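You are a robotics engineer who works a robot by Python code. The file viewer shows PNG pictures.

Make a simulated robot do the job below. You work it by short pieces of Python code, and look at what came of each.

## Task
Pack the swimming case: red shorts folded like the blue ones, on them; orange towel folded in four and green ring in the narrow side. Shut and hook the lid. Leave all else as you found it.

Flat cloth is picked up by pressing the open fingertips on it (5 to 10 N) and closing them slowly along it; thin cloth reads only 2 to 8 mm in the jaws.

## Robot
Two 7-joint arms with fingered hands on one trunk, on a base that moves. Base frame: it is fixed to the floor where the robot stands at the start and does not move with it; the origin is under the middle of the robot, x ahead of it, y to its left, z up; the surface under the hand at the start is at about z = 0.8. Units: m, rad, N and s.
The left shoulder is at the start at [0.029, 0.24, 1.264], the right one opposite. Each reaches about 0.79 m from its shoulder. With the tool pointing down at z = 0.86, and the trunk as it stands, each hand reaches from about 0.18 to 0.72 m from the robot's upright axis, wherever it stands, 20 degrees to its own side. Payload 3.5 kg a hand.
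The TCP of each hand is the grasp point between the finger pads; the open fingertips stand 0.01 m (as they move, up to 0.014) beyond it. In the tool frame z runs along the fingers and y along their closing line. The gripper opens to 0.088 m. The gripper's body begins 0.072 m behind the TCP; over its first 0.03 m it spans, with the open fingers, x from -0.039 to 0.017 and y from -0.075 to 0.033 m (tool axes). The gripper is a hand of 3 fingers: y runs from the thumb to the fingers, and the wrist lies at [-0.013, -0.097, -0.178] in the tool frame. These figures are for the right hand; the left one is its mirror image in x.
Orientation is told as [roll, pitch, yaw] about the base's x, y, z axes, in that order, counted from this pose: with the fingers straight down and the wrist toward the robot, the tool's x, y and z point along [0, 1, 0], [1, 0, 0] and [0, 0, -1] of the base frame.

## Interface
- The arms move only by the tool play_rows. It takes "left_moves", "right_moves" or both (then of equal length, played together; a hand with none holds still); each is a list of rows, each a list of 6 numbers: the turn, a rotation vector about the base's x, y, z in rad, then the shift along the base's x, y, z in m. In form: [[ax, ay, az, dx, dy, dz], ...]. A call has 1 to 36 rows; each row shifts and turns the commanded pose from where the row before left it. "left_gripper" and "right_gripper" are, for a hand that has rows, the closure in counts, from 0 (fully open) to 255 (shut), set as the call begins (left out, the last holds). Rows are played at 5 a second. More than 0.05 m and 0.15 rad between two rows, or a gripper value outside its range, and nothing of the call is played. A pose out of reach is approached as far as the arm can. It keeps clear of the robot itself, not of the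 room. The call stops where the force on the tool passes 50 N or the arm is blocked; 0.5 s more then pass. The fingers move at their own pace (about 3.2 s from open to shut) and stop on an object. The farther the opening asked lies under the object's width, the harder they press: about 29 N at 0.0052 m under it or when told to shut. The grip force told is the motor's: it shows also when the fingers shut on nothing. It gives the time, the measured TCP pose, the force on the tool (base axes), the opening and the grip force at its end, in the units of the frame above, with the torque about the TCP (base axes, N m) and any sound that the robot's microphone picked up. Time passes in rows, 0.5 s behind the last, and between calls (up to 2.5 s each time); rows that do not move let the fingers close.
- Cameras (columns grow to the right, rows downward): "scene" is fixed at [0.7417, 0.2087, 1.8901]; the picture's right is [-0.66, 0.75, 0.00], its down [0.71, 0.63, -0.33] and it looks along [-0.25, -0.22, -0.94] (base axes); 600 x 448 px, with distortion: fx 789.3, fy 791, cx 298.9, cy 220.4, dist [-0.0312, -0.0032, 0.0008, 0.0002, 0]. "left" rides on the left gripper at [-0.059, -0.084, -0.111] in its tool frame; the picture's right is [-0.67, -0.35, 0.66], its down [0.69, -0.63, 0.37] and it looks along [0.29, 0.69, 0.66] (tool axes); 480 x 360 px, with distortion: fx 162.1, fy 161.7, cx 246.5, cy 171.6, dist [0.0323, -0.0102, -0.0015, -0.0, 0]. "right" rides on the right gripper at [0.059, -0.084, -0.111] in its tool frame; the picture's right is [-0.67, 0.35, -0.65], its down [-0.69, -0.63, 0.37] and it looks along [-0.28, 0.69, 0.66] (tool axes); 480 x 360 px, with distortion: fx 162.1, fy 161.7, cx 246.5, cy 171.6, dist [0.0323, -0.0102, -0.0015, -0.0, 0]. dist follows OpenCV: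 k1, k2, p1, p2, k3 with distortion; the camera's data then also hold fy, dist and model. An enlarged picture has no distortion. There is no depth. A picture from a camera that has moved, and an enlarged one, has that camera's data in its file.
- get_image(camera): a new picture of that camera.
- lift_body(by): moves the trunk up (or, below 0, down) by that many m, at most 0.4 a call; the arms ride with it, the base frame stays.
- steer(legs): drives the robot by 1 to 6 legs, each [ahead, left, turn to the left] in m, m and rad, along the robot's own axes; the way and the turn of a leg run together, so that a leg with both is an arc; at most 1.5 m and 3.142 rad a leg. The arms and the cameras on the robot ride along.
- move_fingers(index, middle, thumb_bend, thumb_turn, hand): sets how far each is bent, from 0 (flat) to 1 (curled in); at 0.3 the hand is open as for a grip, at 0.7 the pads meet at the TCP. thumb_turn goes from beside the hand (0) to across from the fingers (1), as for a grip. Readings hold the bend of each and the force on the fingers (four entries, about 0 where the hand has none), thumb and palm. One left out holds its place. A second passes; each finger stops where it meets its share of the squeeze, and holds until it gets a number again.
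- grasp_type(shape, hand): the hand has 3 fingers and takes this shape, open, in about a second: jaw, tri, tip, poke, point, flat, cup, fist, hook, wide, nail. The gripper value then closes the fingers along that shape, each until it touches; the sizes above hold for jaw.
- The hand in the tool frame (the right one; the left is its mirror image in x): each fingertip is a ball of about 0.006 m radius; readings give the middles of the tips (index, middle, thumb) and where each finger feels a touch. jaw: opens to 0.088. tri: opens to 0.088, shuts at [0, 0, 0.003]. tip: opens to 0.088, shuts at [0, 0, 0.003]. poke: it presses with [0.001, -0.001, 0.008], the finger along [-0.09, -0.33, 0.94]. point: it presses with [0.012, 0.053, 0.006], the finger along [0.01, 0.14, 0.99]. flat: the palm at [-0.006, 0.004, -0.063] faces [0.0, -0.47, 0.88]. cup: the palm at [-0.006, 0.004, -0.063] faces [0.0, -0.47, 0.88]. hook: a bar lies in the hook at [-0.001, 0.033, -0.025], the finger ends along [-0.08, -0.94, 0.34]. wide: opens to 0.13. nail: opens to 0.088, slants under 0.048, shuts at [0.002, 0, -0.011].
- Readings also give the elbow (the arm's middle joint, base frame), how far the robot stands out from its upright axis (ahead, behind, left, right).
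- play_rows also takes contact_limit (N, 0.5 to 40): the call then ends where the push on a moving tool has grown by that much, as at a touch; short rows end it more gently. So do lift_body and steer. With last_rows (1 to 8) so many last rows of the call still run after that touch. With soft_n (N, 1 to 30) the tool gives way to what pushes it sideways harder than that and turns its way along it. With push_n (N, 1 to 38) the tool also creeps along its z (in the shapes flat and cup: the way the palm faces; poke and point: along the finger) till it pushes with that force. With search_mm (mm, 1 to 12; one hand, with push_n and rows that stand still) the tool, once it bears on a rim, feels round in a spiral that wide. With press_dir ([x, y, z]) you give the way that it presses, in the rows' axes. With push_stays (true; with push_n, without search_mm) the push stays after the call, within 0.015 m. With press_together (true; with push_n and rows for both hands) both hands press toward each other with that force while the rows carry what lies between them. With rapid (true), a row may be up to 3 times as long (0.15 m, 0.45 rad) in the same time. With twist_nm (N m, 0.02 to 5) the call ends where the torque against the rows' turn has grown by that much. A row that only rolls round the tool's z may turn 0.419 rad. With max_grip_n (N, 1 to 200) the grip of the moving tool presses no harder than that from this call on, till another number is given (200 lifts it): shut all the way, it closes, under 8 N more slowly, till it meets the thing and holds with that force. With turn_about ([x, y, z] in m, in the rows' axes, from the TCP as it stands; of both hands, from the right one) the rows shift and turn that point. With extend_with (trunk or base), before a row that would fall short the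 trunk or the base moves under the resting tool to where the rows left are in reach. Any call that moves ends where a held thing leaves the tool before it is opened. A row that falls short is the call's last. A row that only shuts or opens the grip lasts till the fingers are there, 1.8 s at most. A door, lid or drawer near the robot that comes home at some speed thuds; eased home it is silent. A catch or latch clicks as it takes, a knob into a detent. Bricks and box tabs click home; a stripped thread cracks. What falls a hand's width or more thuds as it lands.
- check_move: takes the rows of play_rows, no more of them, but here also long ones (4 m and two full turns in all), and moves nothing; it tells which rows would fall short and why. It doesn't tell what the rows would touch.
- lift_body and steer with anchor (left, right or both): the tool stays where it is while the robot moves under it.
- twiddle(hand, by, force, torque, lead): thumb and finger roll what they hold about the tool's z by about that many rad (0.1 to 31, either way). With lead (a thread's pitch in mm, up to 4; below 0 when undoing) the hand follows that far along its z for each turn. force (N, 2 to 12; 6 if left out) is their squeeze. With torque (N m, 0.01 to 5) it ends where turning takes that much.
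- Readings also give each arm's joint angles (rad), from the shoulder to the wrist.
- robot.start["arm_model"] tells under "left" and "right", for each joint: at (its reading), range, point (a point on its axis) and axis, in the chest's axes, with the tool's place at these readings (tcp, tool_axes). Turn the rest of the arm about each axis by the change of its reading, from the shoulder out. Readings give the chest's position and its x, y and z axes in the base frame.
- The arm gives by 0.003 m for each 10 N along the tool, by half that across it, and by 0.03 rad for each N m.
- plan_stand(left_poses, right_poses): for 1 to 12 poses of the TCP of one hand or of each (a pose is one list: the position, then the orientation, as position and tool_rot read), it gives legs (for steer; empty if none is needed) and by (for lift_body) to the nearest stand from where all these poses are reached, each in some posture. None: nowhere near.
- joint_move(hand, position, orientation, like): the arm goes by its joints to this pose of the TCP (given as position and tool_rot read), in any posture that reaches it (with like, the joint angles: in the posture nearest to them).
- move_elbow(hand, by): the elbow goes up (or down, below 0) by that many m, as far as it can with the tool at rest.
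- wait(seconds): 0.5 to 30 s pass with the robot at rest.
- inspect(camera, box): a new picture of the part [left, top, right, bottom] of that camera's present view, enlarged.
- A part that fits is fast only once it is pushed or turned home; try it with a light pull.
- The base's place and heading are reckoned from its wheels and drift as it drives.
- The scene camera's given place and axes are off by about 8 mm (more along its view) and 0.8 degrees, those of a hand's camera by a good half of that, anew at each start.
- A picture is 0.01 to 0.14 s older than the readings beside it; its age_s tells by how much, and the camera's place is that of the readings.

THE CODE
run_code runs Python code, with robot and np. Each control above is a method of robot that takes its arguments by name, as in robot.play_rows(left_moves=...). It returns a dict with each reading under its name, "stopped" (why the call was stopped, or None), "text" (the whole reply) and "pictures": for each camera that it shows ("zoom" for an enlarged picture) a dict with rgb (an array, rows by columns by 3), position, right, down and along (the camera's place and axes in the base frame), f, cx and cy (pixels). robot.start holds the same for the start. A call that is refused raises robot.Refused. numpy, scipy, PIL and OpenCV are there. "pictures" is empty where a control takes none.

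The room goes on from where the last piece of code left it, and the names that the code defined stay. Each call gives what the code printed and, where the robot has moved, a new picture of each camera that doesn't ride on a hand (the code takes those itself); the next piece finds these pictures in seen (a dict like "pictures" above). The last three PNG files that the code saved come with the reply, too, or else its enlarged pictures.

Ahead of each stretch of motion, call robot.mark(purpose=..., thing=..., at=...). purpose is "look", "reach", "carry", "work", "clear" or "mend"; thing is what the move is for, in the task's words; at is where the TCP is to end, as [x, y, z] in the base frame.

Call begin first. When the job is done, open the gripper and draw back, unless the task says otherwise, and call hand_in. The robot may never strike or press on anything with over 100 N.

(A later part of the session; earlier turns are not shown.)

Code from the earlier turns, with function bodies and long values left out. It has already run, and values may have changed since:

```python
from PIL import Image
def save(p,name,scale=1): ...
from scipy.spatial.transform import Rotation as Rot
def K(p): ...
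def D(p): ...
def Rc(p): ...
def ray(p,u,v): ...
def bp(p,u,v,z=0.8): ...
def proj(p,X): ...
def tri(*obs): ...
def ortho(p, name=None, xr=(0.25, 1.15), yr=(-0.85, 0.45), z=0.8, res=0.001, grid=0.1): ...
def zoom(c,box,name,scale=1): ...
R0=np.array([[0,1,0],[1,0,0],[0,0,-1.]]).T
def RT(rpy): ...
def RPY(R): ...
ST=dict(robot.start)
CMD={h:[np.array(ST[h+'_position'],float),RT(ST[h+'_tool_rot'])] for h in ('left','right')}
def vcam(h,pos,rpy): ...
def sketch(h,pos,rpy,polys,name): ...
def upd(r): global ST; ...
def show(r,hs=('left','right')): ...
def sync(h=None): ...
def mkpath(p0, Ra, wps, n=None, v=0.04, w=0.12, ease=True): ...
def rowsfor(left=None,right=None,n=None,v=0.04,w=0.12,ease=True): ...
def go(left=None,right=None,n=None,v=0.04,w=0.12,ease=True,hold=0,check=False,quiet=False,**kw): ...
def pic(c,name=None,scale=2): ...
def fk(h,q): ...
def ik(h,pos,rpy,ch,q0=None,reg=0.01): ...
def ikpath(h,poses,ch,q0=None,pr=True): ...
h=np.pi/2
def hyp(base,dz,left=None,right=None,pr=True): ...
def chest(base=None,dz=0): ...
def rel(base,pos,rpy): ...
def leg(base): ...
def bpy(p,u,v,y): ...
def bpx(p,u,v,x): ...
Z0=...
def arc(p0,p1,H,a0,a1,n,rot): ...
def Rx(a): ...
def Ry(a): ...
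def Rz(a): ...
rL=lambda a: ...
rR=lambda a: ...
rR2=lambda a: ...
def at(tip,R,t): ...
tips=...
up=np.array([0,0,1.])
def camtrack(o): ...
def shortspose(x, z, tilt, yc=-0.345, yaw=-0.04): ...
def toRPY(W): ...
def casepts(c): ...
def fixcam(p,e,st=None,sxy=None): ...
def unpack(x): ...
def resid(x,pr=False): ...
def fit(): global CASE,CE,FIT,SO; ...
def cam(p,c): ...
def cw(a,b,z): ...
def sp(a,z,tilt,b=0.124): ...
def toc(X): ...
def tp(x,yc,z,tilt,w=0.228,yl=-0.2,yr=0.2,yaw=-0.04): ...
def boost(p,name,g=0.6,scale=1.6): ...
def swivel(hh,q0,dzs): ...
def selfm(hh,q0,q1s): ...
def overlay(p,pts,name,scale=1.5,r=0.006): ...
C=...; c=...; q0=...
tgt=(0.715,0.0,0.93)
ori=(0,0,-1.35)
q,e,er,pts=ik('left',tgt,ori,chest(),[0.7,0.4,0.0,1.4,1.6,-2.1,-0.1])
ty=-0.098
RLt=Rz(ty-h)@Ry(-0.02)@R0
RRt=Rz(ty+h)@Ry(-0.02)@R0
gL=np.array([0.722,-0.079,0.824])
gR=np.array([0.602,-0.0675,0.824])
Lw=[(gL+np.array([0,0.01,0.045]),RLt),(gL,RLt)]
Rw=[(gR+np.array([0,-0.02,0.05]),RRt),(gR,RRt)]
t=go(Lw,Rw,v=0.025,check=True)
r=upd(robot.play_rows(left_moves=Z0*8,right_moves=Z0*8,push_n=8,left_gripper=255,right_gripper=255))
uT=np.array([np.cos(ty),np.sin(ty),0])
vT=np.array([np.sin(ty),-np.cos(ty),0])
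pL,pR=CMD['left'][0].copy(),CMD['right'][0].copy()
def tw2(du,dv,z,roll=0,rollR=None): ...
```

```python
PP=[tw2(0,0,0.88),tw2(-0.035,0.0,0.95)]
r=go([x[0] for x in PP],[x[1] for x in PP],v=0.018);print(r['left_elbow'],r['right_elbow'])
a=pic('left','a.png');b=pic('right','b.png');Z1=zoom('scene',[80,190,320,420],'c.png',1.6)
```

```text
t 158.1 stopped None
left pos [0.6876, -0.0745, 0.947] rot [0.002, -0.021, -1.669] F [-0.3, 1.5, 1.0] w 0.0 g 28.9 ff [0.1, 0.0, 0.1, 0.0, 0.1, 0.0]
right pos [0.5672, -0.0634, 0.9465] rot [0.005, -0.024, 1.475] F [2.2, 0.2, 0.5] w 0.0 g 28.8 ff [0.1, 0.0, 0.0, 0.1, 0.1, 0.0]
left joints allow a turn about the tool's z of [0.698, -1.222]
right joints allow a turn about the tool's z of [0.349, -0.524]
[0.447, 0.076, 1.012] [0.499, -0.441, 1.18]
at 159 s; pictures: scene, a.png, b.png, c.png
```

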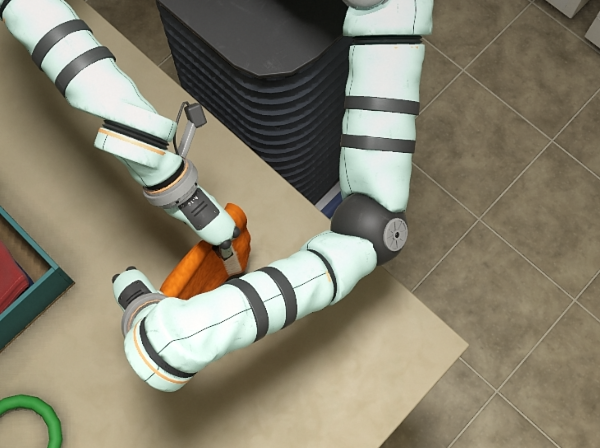

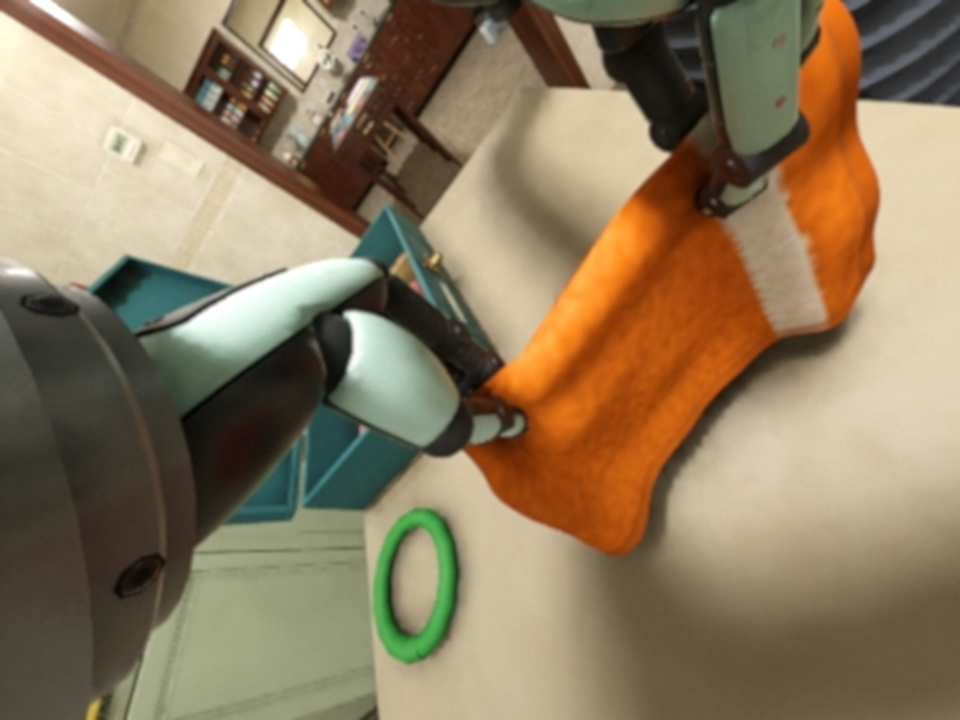

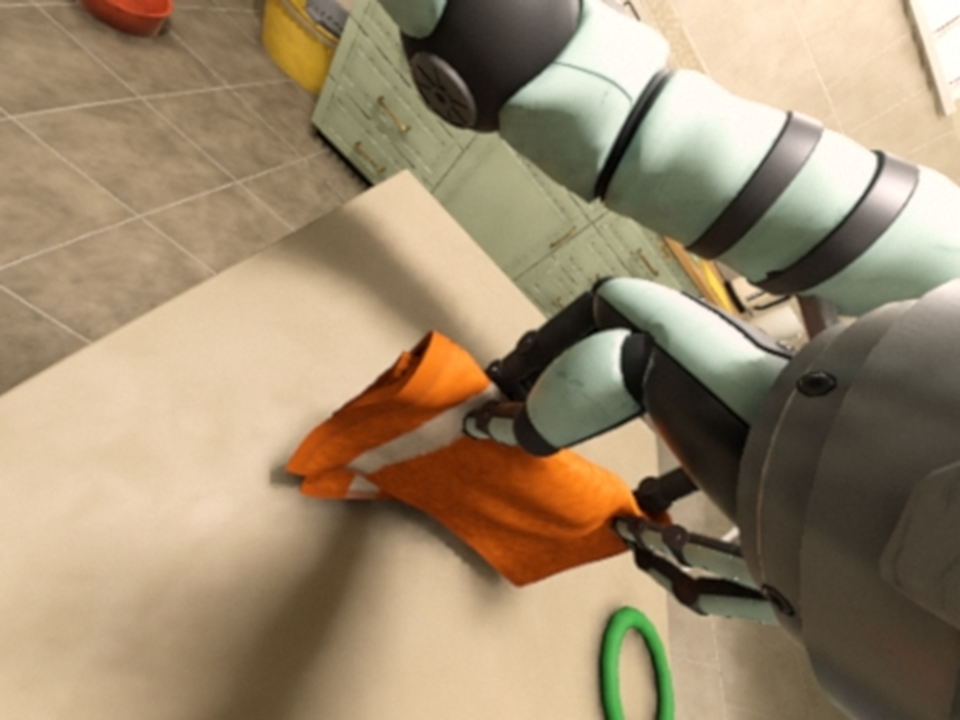

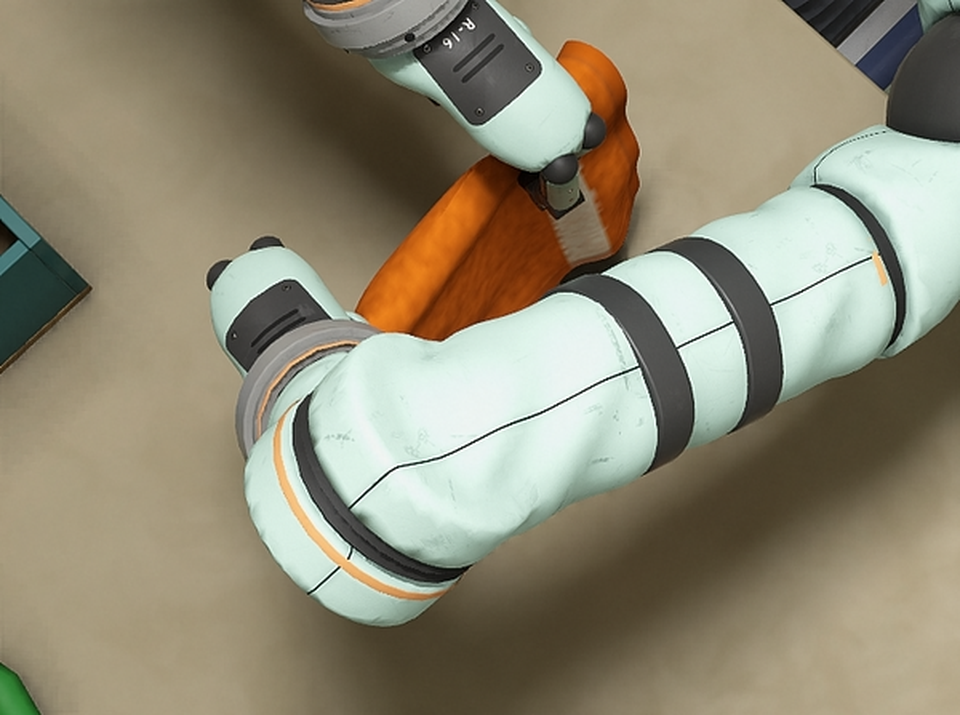

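```python
PP=[tw2(-0.06,0.005,0.938,0.1),tw2(-0.065,0.03,0.92,0.2),tw2(-0.065,0.065,0.905,0.3),tw2(-0.065,0.10,0.88,0.4),tw2(-0.065,0.135,0.85,0.5),tw2(-0.065,0.148,0.838,0.5)]
Lw=[x[0] for x in PP];Rw=[x[1] for x in PP]
t=go(Lw,Rw,v=0.014,check=True)
if 'every row' in t:
    r=go(Lw,Rw,v=0.014);print(r['left_elbow'],r['right_elbow'])
    a=pic('left','a.png');b=pic('right','b.png');Z1=zoom('scene',[60,130,300,360],'c.png',1.6)
```

```text
every row is in reach
left fingertips at the last pose, as now bent (base frame): [[0.638, -0.217, 0.832], [0.653, -0.219, 0.832], [0.644, -0.205, 0.84]]
right fingertips at the last pose, as now bent (base frame): [[0.516, -0.206, 0.832], [0.532, -0.207, 0.831], [0.521, -0.22, 0.824]]
t 163.6 stopped None
left pos [0.6422, -0.2201, 0.835] rot [0.0, 0.475, -1.669] F [0.7, 2.5, 0.5] w 0.0 g 29.0 ff [0.1, 0.0, 0.1, 0.1, 0.0, 0.0]
right pos [0.5216, -0.2095, 0.8349] rot [0.002, -0.518, 1.471] F [1.9, 1.4, 2.1] w 0.0 g 29.0 ff [0.0, 0.1, 0.0, 0.1, 0.1, 0.0]
left joints allow a turn about the tool's z of [1.396, -1.222]
right joints allow a turn about the tool's z of [1.396, -1.571]
[0.458, -0.022, 0.958] [0.479, -0.653, 1.033]
at 164 s; pictures: scene, a.png, b.png, c.png
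```

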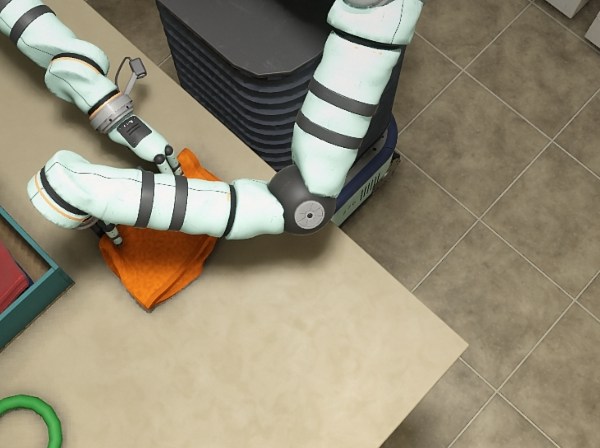

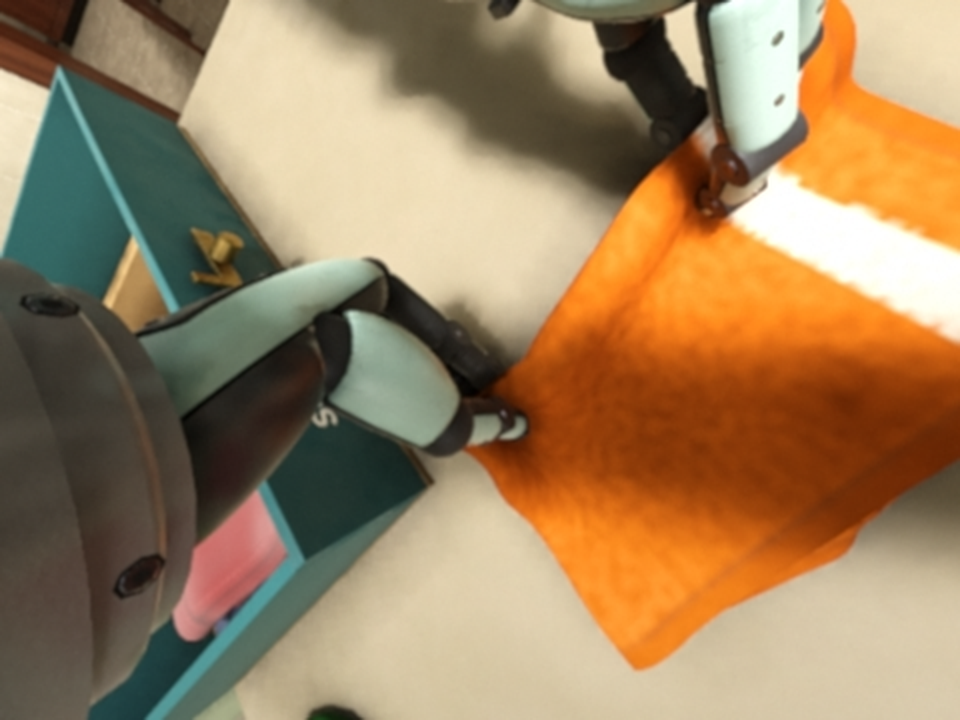

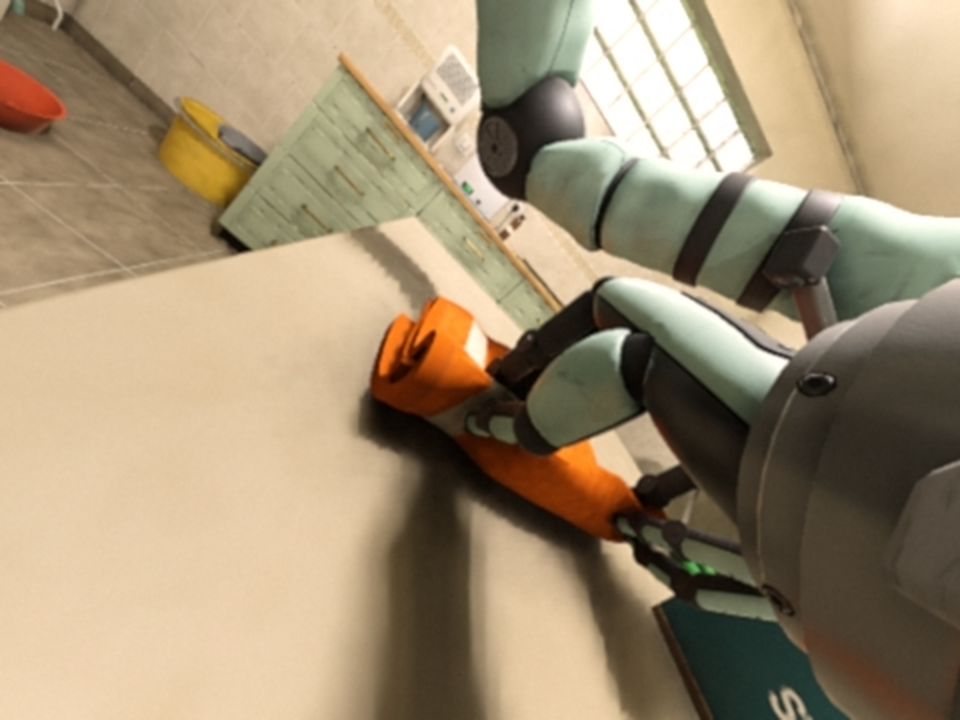

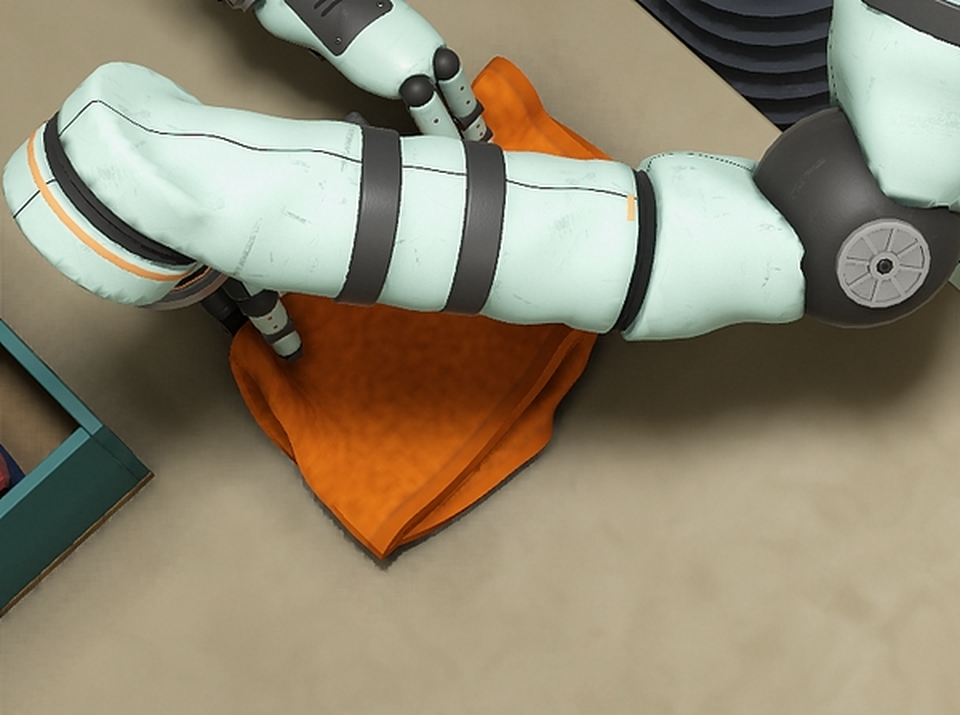

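```python
robot.mark(purpose='clear',thing='orange towel',at=[0.53,-0.25,0.95])
r=upd(robot.play_rows(left_moves=Z0*4,right_moves=Z0*4,left_gripper=150,right_gripper=150))
pl,pr=CMD['left'][0].copy(),CMD['right'][0].copy()
Lw=[(pl+np.array([0,-0.015,0.04]),None),((0.70,-0.19,0.95),(0,-0.1,-1.2)),((0.80,-0.08,0.97),(0,-0.2,-0.5))]
Rw=[(pr+np.array([0,-0.018,0.04]),None),((0.53,-0.25,0.93),(0,0,0.9)),((0.53,-0.24,0.95),(0,0,0.1))]
t=go(Lw,Rw,v=0.03,check=True)
if 'every row' in t:
    r=go(Lw,Rw,v=0.03);print(r['left_elbow'],r['right_elbow'])
    a=pic('left','a.png');b=pic('right','b.png');Z1=zoom('scene',[80,130,280,330],'c.png',1.6)
```

```text
every row is in reach
left fingertips at the last pose, as now bent (base frame): [[0.819, -0.096, 0.969], [0.826, -0.084, 0.968], [0.78, -0.068, 0.96]]
right fingertips at the last pose, as now bent (base frame): [[0.553, -0.233, 0.942], [0.555, -0.247, 0.943], [0.504, -0.243, 0.944]]
t 170.4 stopped None
left pos [0.8008, -0.0803, 0.9669] rot [0.0, -0.201, -0.499] F [-0.1, 1.5, 0.8] w 0.037 g 0.1 ff [0.1, 0.0, 0.0, 0.1, 0.1, 0.0]
right pos [0.5293, -0.2399, 0.9461] rot [0.003, -0.004, 0.099] F [-0.5, -0.6, 1.1] w 0.0371 g 0.1 ff [0.0, 0.0, 0.1, 0.0, 0.0, 0.1]
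left joints allow a turn about the tool's z of [1.396, -1.92]
right joints allow a turn about the tool's z of [0.349, -3.142]
[0.45, 0.019, 0.968] [0.521, -0.529, 1.191]
at 170 s; pictures: scene, a.png, b.png, c.png
```

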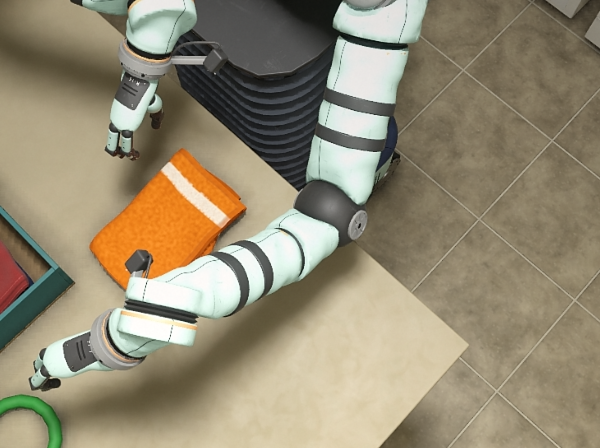

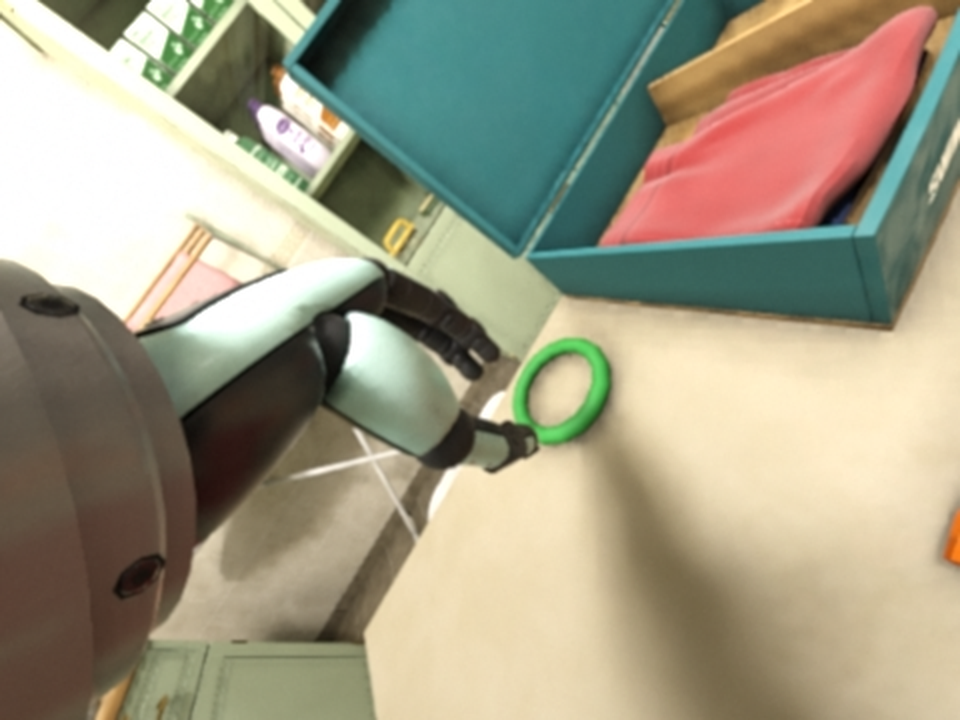

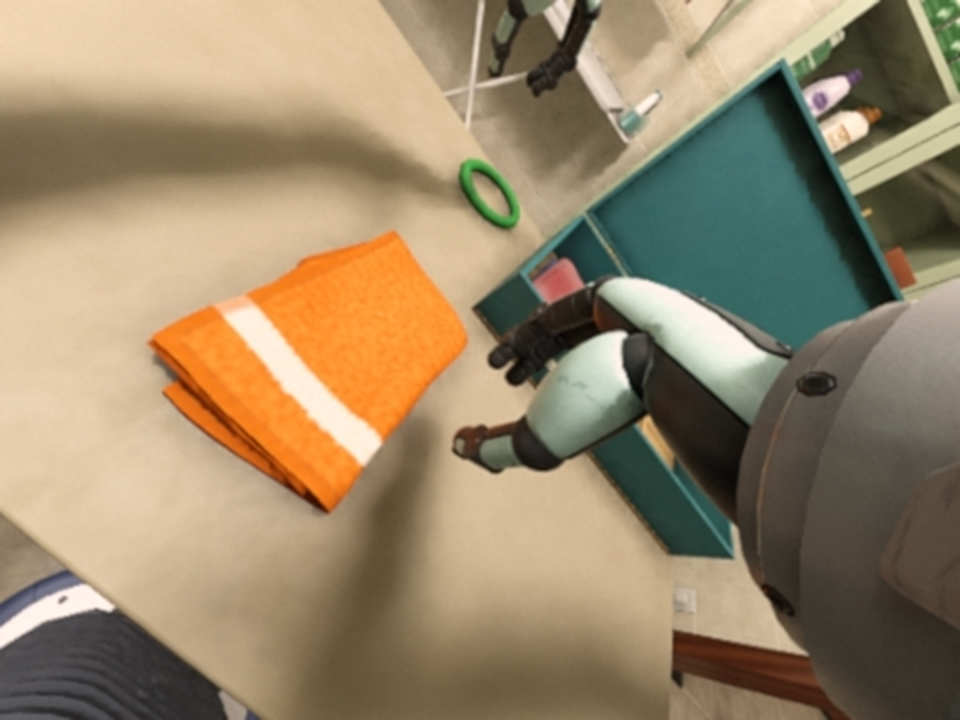

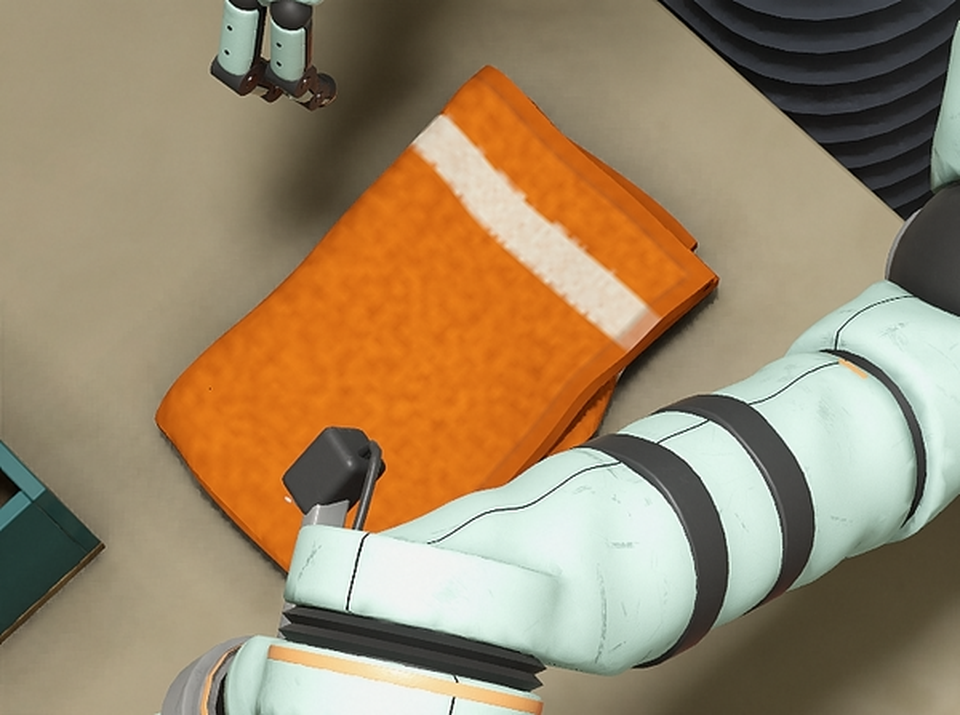

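```python
A20,A21=a,b
Z2=zoom('right',[55,100,245,270],'a.png',2)
Z3=zoom('scene',[190,170,270,260],'b.png',1.5)
i1=ortho(cam(Z1,'scene'),None,xr=(0.44,0.74),yr=(-0.28,-0.04),z=0.817,res=0.0005,grid=0.05)
i2=ortho(cam(Z2,'right'),None,xr=(0.44,0.74),yr=(-0.28,-0.04),z=0.817,res=0.0005,grid=0.05)
Image.fromarray(np.hstack([i1,i2])).save('c.png')
```

```text
at 170 s; pictures: a.png, b.png, c.png
```

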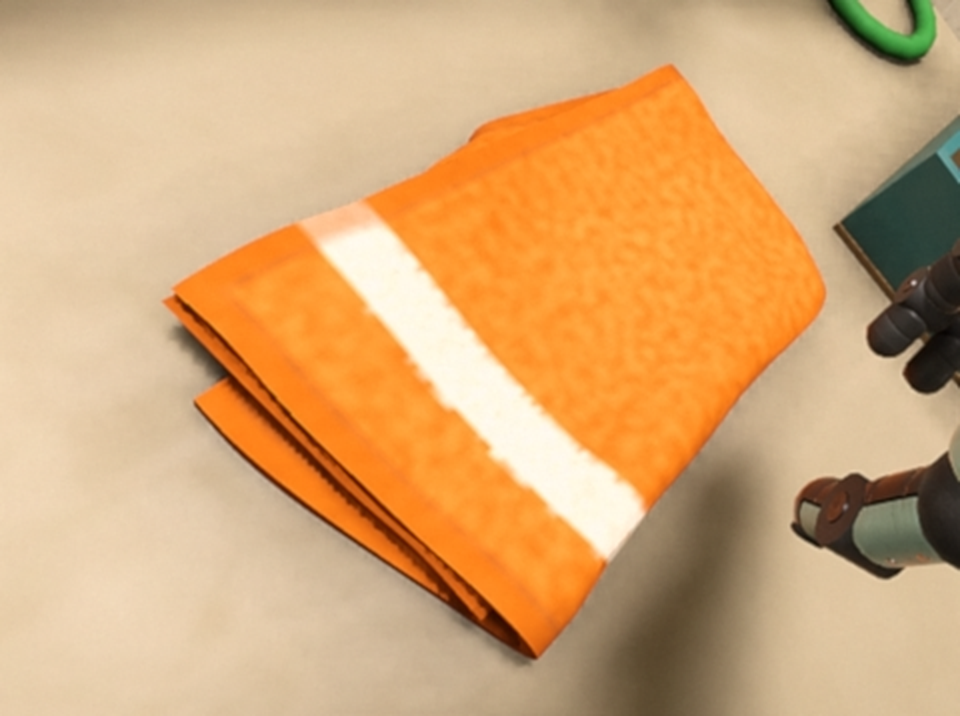

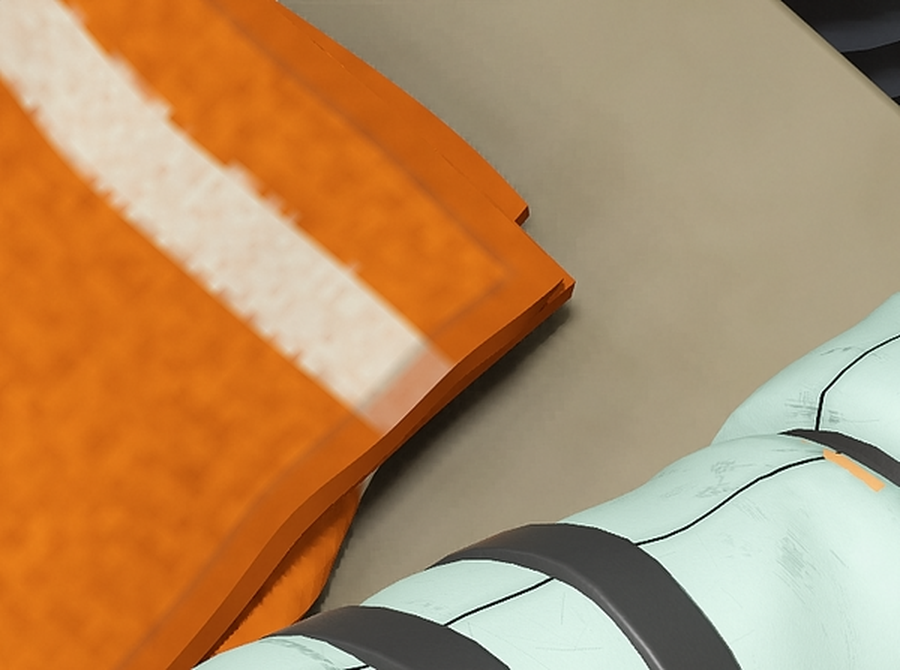

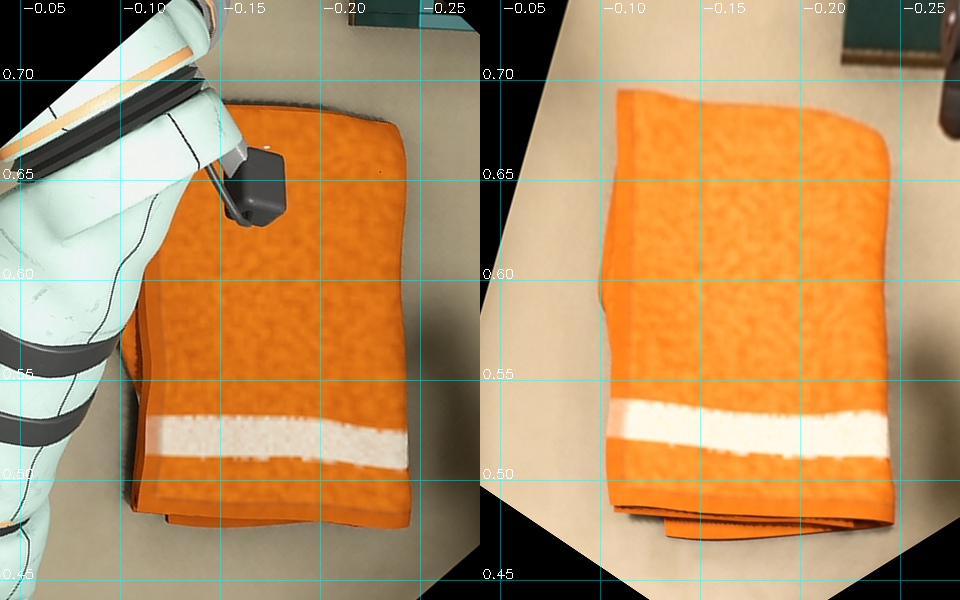

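```python
print(ST['right_joint angles'])
gT=np.array([0.529,-0.175,0.83]);RTw=Rz(-0.03)@Ry(-0.02)@R0
def np_(a,z,tilt,b=0.356): return (cw(a,b,z),Rz(CASE[2])@Ry(-tilt)@R0)
app=[(gT+np.array([0,-0.01,0.06]),RTw),(gT,RTw)]
carry=[(gT+up*0.1,RTw),(gT+np.array([0.06,-0.03,0.22]),Rz(-0.03)@Ry(-0.2)@R0),np_(0.0,1.07,0.35,0.25),np_(0.15,1.06,0.5),np_(0.205,0.99,0.55),np_(0.2,0.945,0.55),np_(0.12,0.89,0.3),np_(0.06,0.85,0.0)]
go(None,app,v=0.03,check=True)
hyp(ST['robot x, y, heading'],0,None,toRPY(app+carry))
ikpath('right',app+carry,chest(),ST['right_joint angles']);
```

```text
[1.808, 0.321, -1.484, 2.009, 1.583, -1.925, 2.601]
every row is in reach
right fingertips at the last pose, as now bent (base frame): [[0.553, -0.171, 0.823], [0.553, -0.185, 0.824], [0.503, -0.175, 0.824]]
[0.1576, -0.3239, -0.041] 0 every row is in reach
right fingertips at the last pose, as now bent (base frame): [[0.795, -0.576, 0.842], [0.796, -0.59, 0.843], [0.746, -0.579, 0.844]]
right [ 0.53 -0.18  0.89] q [ 1.76  0.05 -1.57  1.71  1.53 -1.94  2.71] err 0.000 0.00 elbow [ 0.51 -0.46  1.15] wrist [ 0.43 -0.19  1.07]
right [ 0.53 -0.18  0.83] q [ 1.66 -0.04 -1.67  1.57  1.38 -1.84  2.67] err 0.000 0.00 elbow [ 0.5  -0.44  1.11] wrist [ 0.43 -0.18  1.01]
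right [ 0.53 -0.18  0.93] q [ 1.86  0.06 -1.51  1.7   1.64 -1.95  2.7 ] err 0.000 0.00 elbow [ 0.51 -0.45  1.18] wrist [ 0.43 -0.18  1.11]
right [ 0.59 -0.2   1.05] q [ 2.03  0.27 -1.4   1.76  1.71 -2.04  2.6 ] err 0.000 0.00 elbow [ 0.51 -0.49  1.25] wrist [ 0.46 -0.21  1.2 ]
right [ 0.72 -0.47  1.07] q [ 1.74  1.09 -1.39  2.05  1.21 -1.54  1.99] err 0.000 0.00 elbow [ 0.45 -0.74  1.23] wrist [ 0.56 -0.48  1.2 ]
right [ 0.86 -0.58  1.06] q [ 1.62  1.08 -1.44  1.5   0.87 -0.89  1.54] err 0.000 0.00 elbow [ 0.45 -0.75  1.2 ] wrist [ 0.69 -0.59  1.17]
right [ 0.92 -0.59  0.99] q [ 1.5   0.87 -1.44  1.15  0.61 -0.67  1.56] err 0.000 0.00 elbow [ 0.49 -0.71  1.15] wrist [ 0.74 -0.59  1.09]
right [ 0.91 -0.59  0.95] q [ 1.4   0.83 -1.4   1.12  0.46 -0.65  1.65] err 0.000 0.00 elbow [ 0.48 -0.71  1.12] wrist [ 0.74 -0.59  1.05]
right [ 0.83 -0.58  0.89] q [ 1.4   0.96 -1.5   1.42  0.76 -0.82  1.61] err 0.000 0.00 elbow [ 0.46 -0.74  1.13] wrist [ 0.69 -0.59  1.03]
right [ 0.77 -0.58  0.85] q [ 1.43  0.99 -1.57  1.48  1.18 -0.91  1.41] err 0.000 0.00 elbow [ 0.46 -0.74  1.14] wrist [ 0.67 -0.59  1.03]
at 170 s; pictures: scene
```

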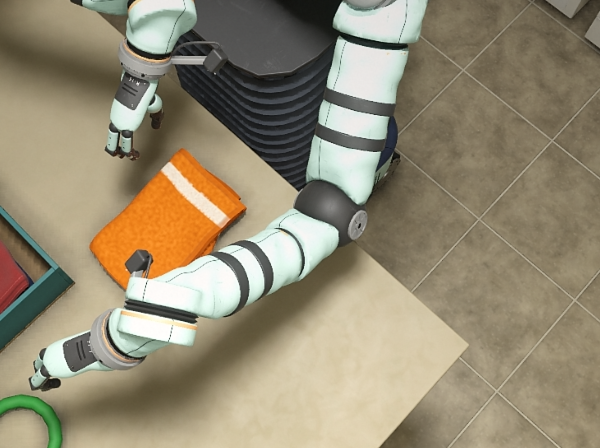

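```python
robot.mark(purpose='reach',thing='orange towel',at=[0.529,-0.175,0.82])
r=go(None,[(gT+np.array([0,-0.01,0.06]),RTw),(gT+up*0.002,RTw)],v=0.022,right_gripper=68)
r=go(None,[(gT-up*0.005,None)],n=2,hold=8,push_n=9);print(tips('right'))
zoom('right',[120,110,320,280],'a.png',1.6)
if r['right_contact_force'][2]>6:
    robot.mark(purpose='work',thing='orange towel',at=list(CMD['right'][0]))
    r=upd(robot.play_rows(right_moves=Z0*8,push_n=9,right_gripper=255)); sync('right'); show(r,['right']); print(r['right_fingertips'])
    zoom('right',[120,110,320,280],'b.png',1.6);zoom('scene',[80,130,280,330],'c.png',1.6)
```

```text
t 172.4 stopped None
right pos [0.528, -0.1754, 0.8283] rot [0.0, -0.018, -0.028] F [0.1, 1.0, 2.2] w 0.0627 g 0.0 ff [0.1, 0.1, 0.1, 0.0, 0.0, 0.0]
right joints allow a turn about the tool's z of [0.349, -1.396]
t 174.9 stopped None
right pos [0.5284, -0.1754, 0.8204] rot [0.002, -0.023, -0.028] F [1.3, 1.3, 7.0] w 0.0333 g 7.2 ff [0.0, 0.0, 0.0, 0.1, 0.0, 0.0]
left_mean force [1.07, -0.48, 1.74]
right_mean force [0.62, 0.96, 7.3]
right joints allow a turn about the tool's z of [0.349, -1.396]
[[ 0.5521 -0.171   0.8176]
 [ 0.5533 -0.1845  0.8193]
 [ 0.5156 -0.1741  0.8203]]
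t 177.1 stopped None
right pos [0.5284, -0.1757, 0.8208] rot [0.0, -0.024, -0.026] F [1.7, -0.5, 10.1] w 0.0166 g 29.0 ff [0.1, 0.1, 0.0, 0.1, 0.0, 0.1]
left_mean force [1.77, 0.64, 1.01]
right_mean force [1.36, 1.09, 9.01]
right joints allow a turn about the tool's z of [0.349, -1.396]
[[0.0003, 0.0147, 0.0028], [-0.0096, 0.0149, 0.003], [-0.0011, -0.0097, 0.001]]
at 177 s; pictures: scene, a.png, b.png, c.png
```

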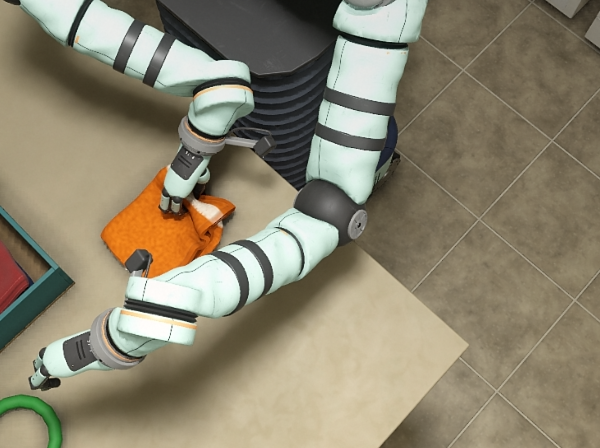

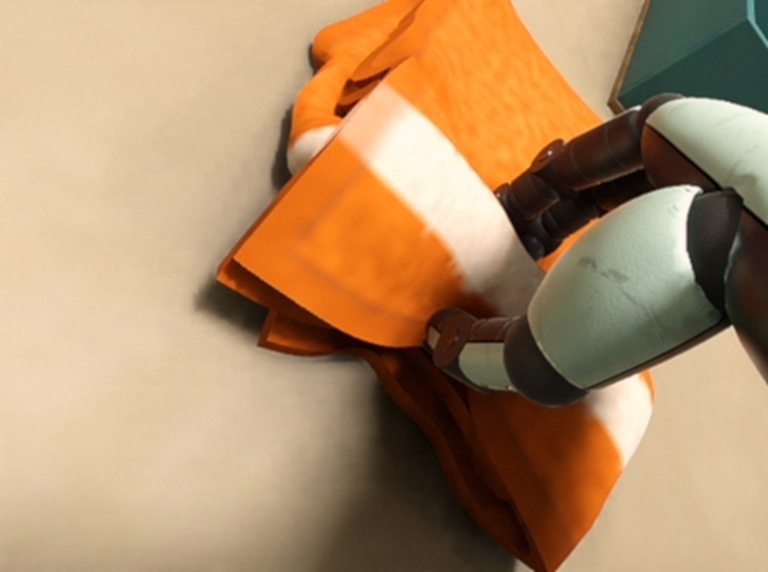

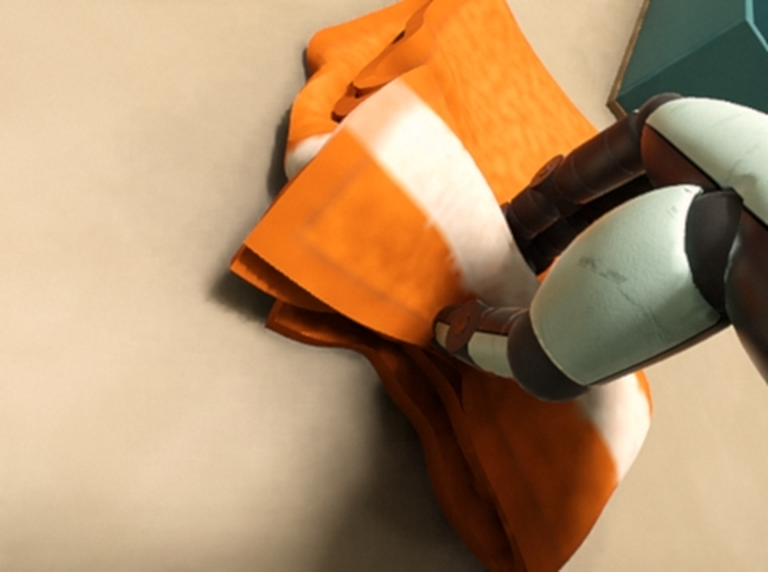

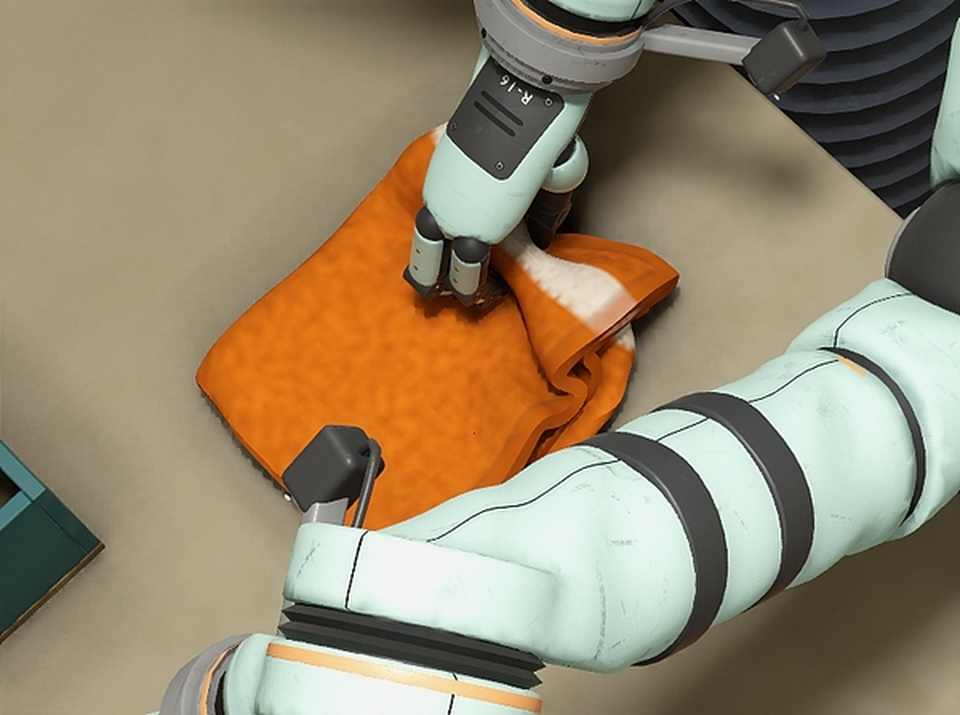

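```python
robot.mark(purpose='carry',thing='orange towel',at=list(np_(0.06,0.85,0)[0]))
pr=CMD['right'][0].copy()
r=go(None,[(pr+np.array([0.03,-0.005,0.09]),Ry(-0.1)@CMD['right'][1])],v=0.015)
b=pic('right','a.png');zoom('scene',[80,110,280,310],'c.png',1.6);
```

```text
t 179.4 stopped None
right pos [0.558, -0.1801, 0.9083] rot [0.002, -0.115, -0.031] F [-0.3, 0.6, -0.8] w 0.0126 g 29.0 ff [0.1, 0.0, 0.1, 0.0, 0.0, 0.0]
right joints allow a turn about the tool's z of [0.175, -3.142]
at 179 s; pictures: scene, a.png, c.png
```

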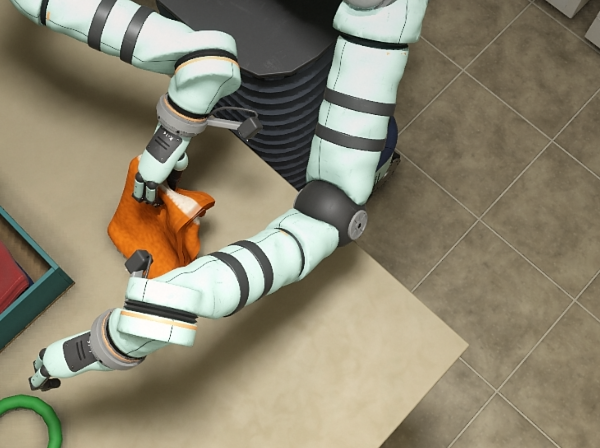

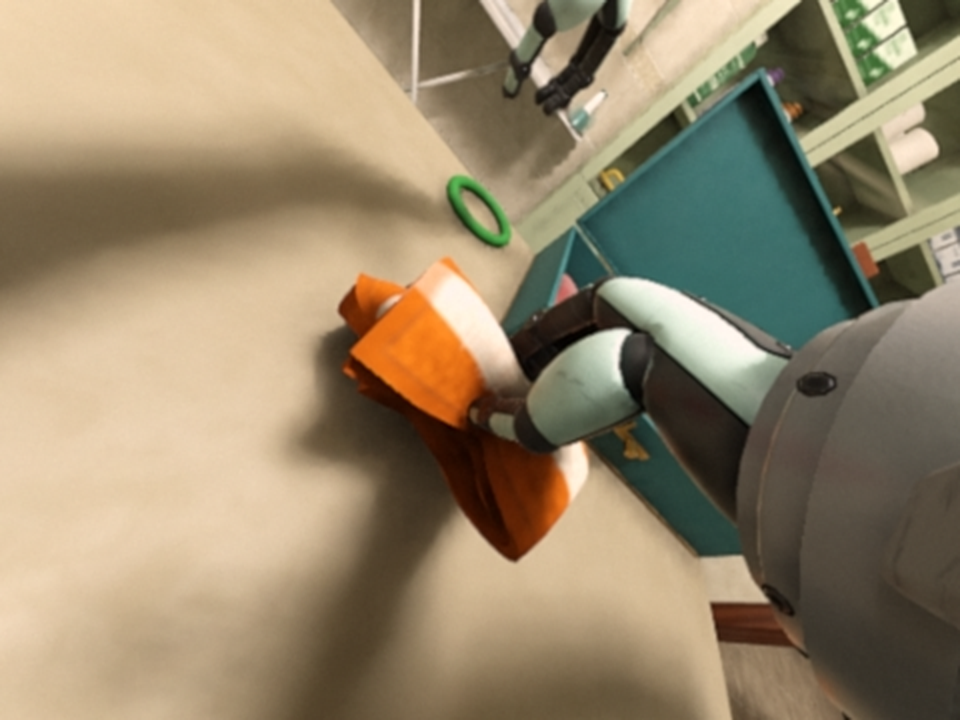

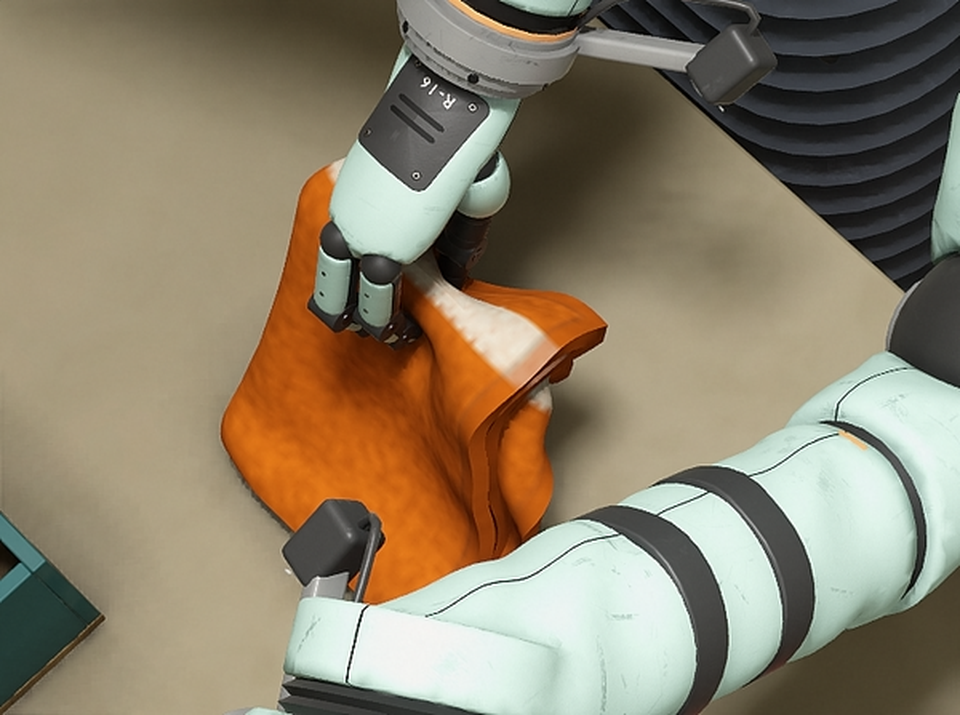

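```python
r=go(None,[((0.60,-0.2,1.0),Rz(-0.03)@Ry(-0.2)@R0),((0.64,-0.26,1.06),Rz(-0.04)@Ry(-0.3)@R0)],v=0.02)
b=pic('right','a.png');a=pic('left','b.png');zoom('scene',[0,60,200,280],'c.png',1.6);
```

```text
t 182.2 stopped None
right pos [0.6401, -0.2594, 1.0571] rot [0.003, -0.293, -0.044] F [-0.3, 0.3, -1.0] w 0.0106 g 28.8 ff [0.0, 0.1, 0.1, 0.0, 0.0, 0.0]
right joints allow a turn about the tool's z of [0.349, -3.142]
at 183 s; pictures: scene, a.png, b.png, c.png
```

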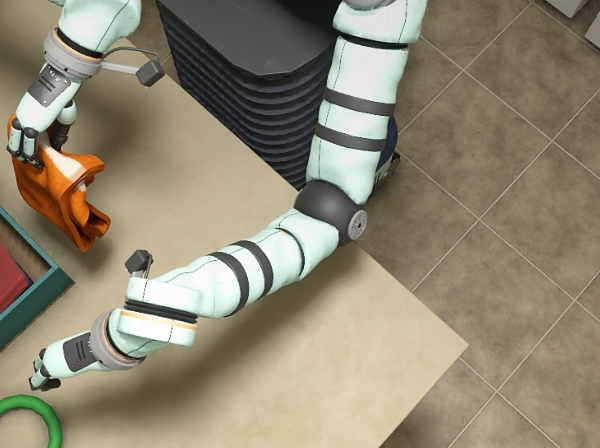

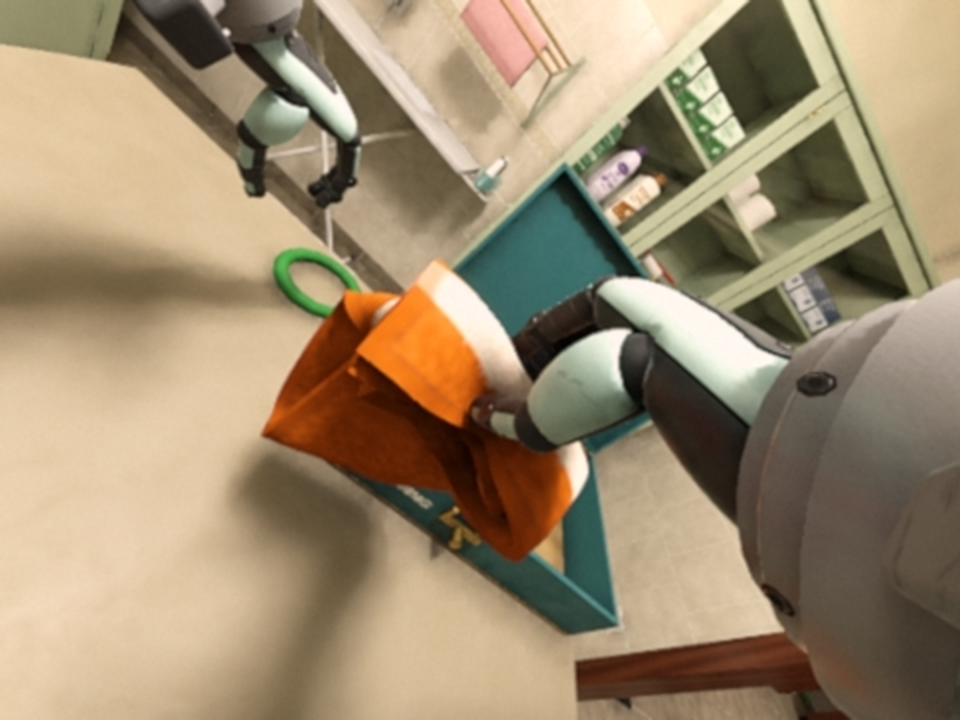

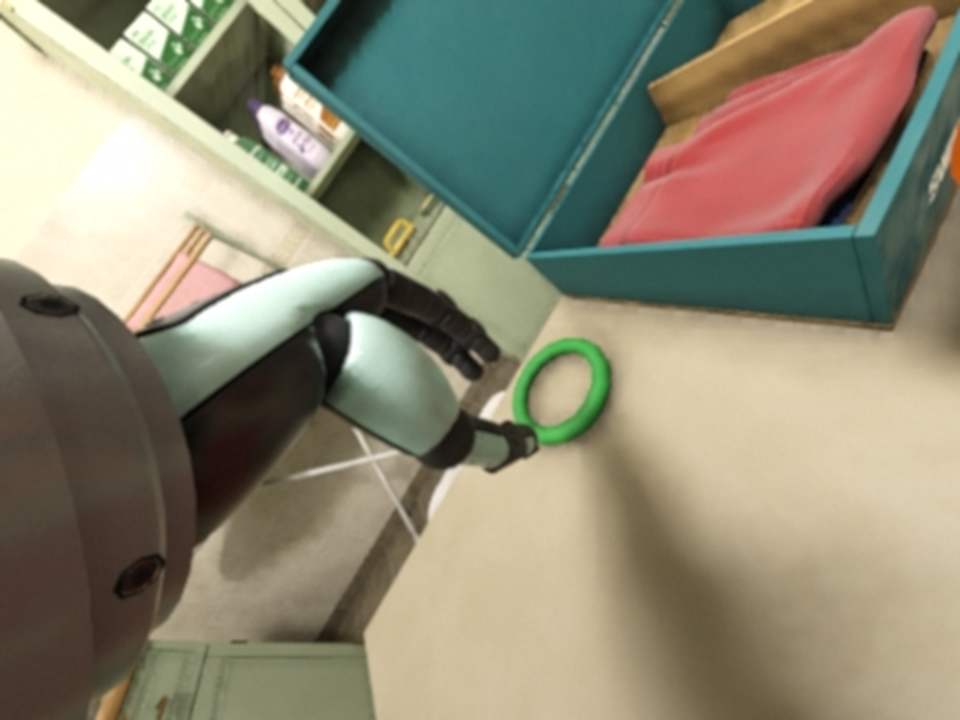

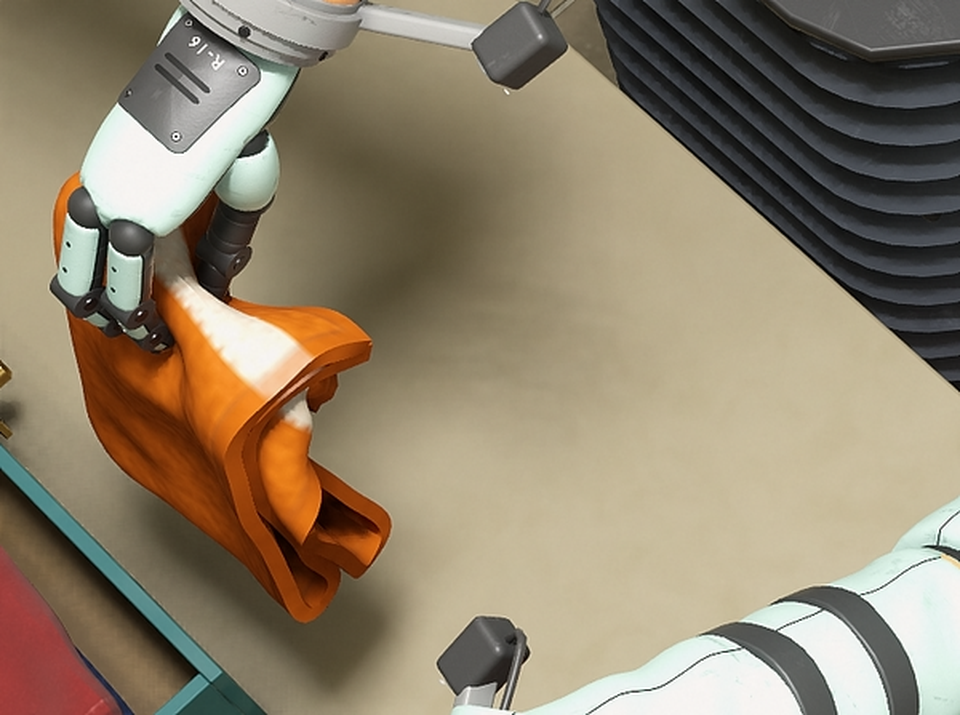

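```python
Z1=zoom('scene',[45,145,135,255],'a.png',1.6);boost(Z1,'a.png',0.65,2)
Z2=zoom('right',[125,120,250,240],'b.png',1.6);boost(Z2,'b.png',0.65,2)
```

```text
at 183 s; pictures: a.png, b.png
```

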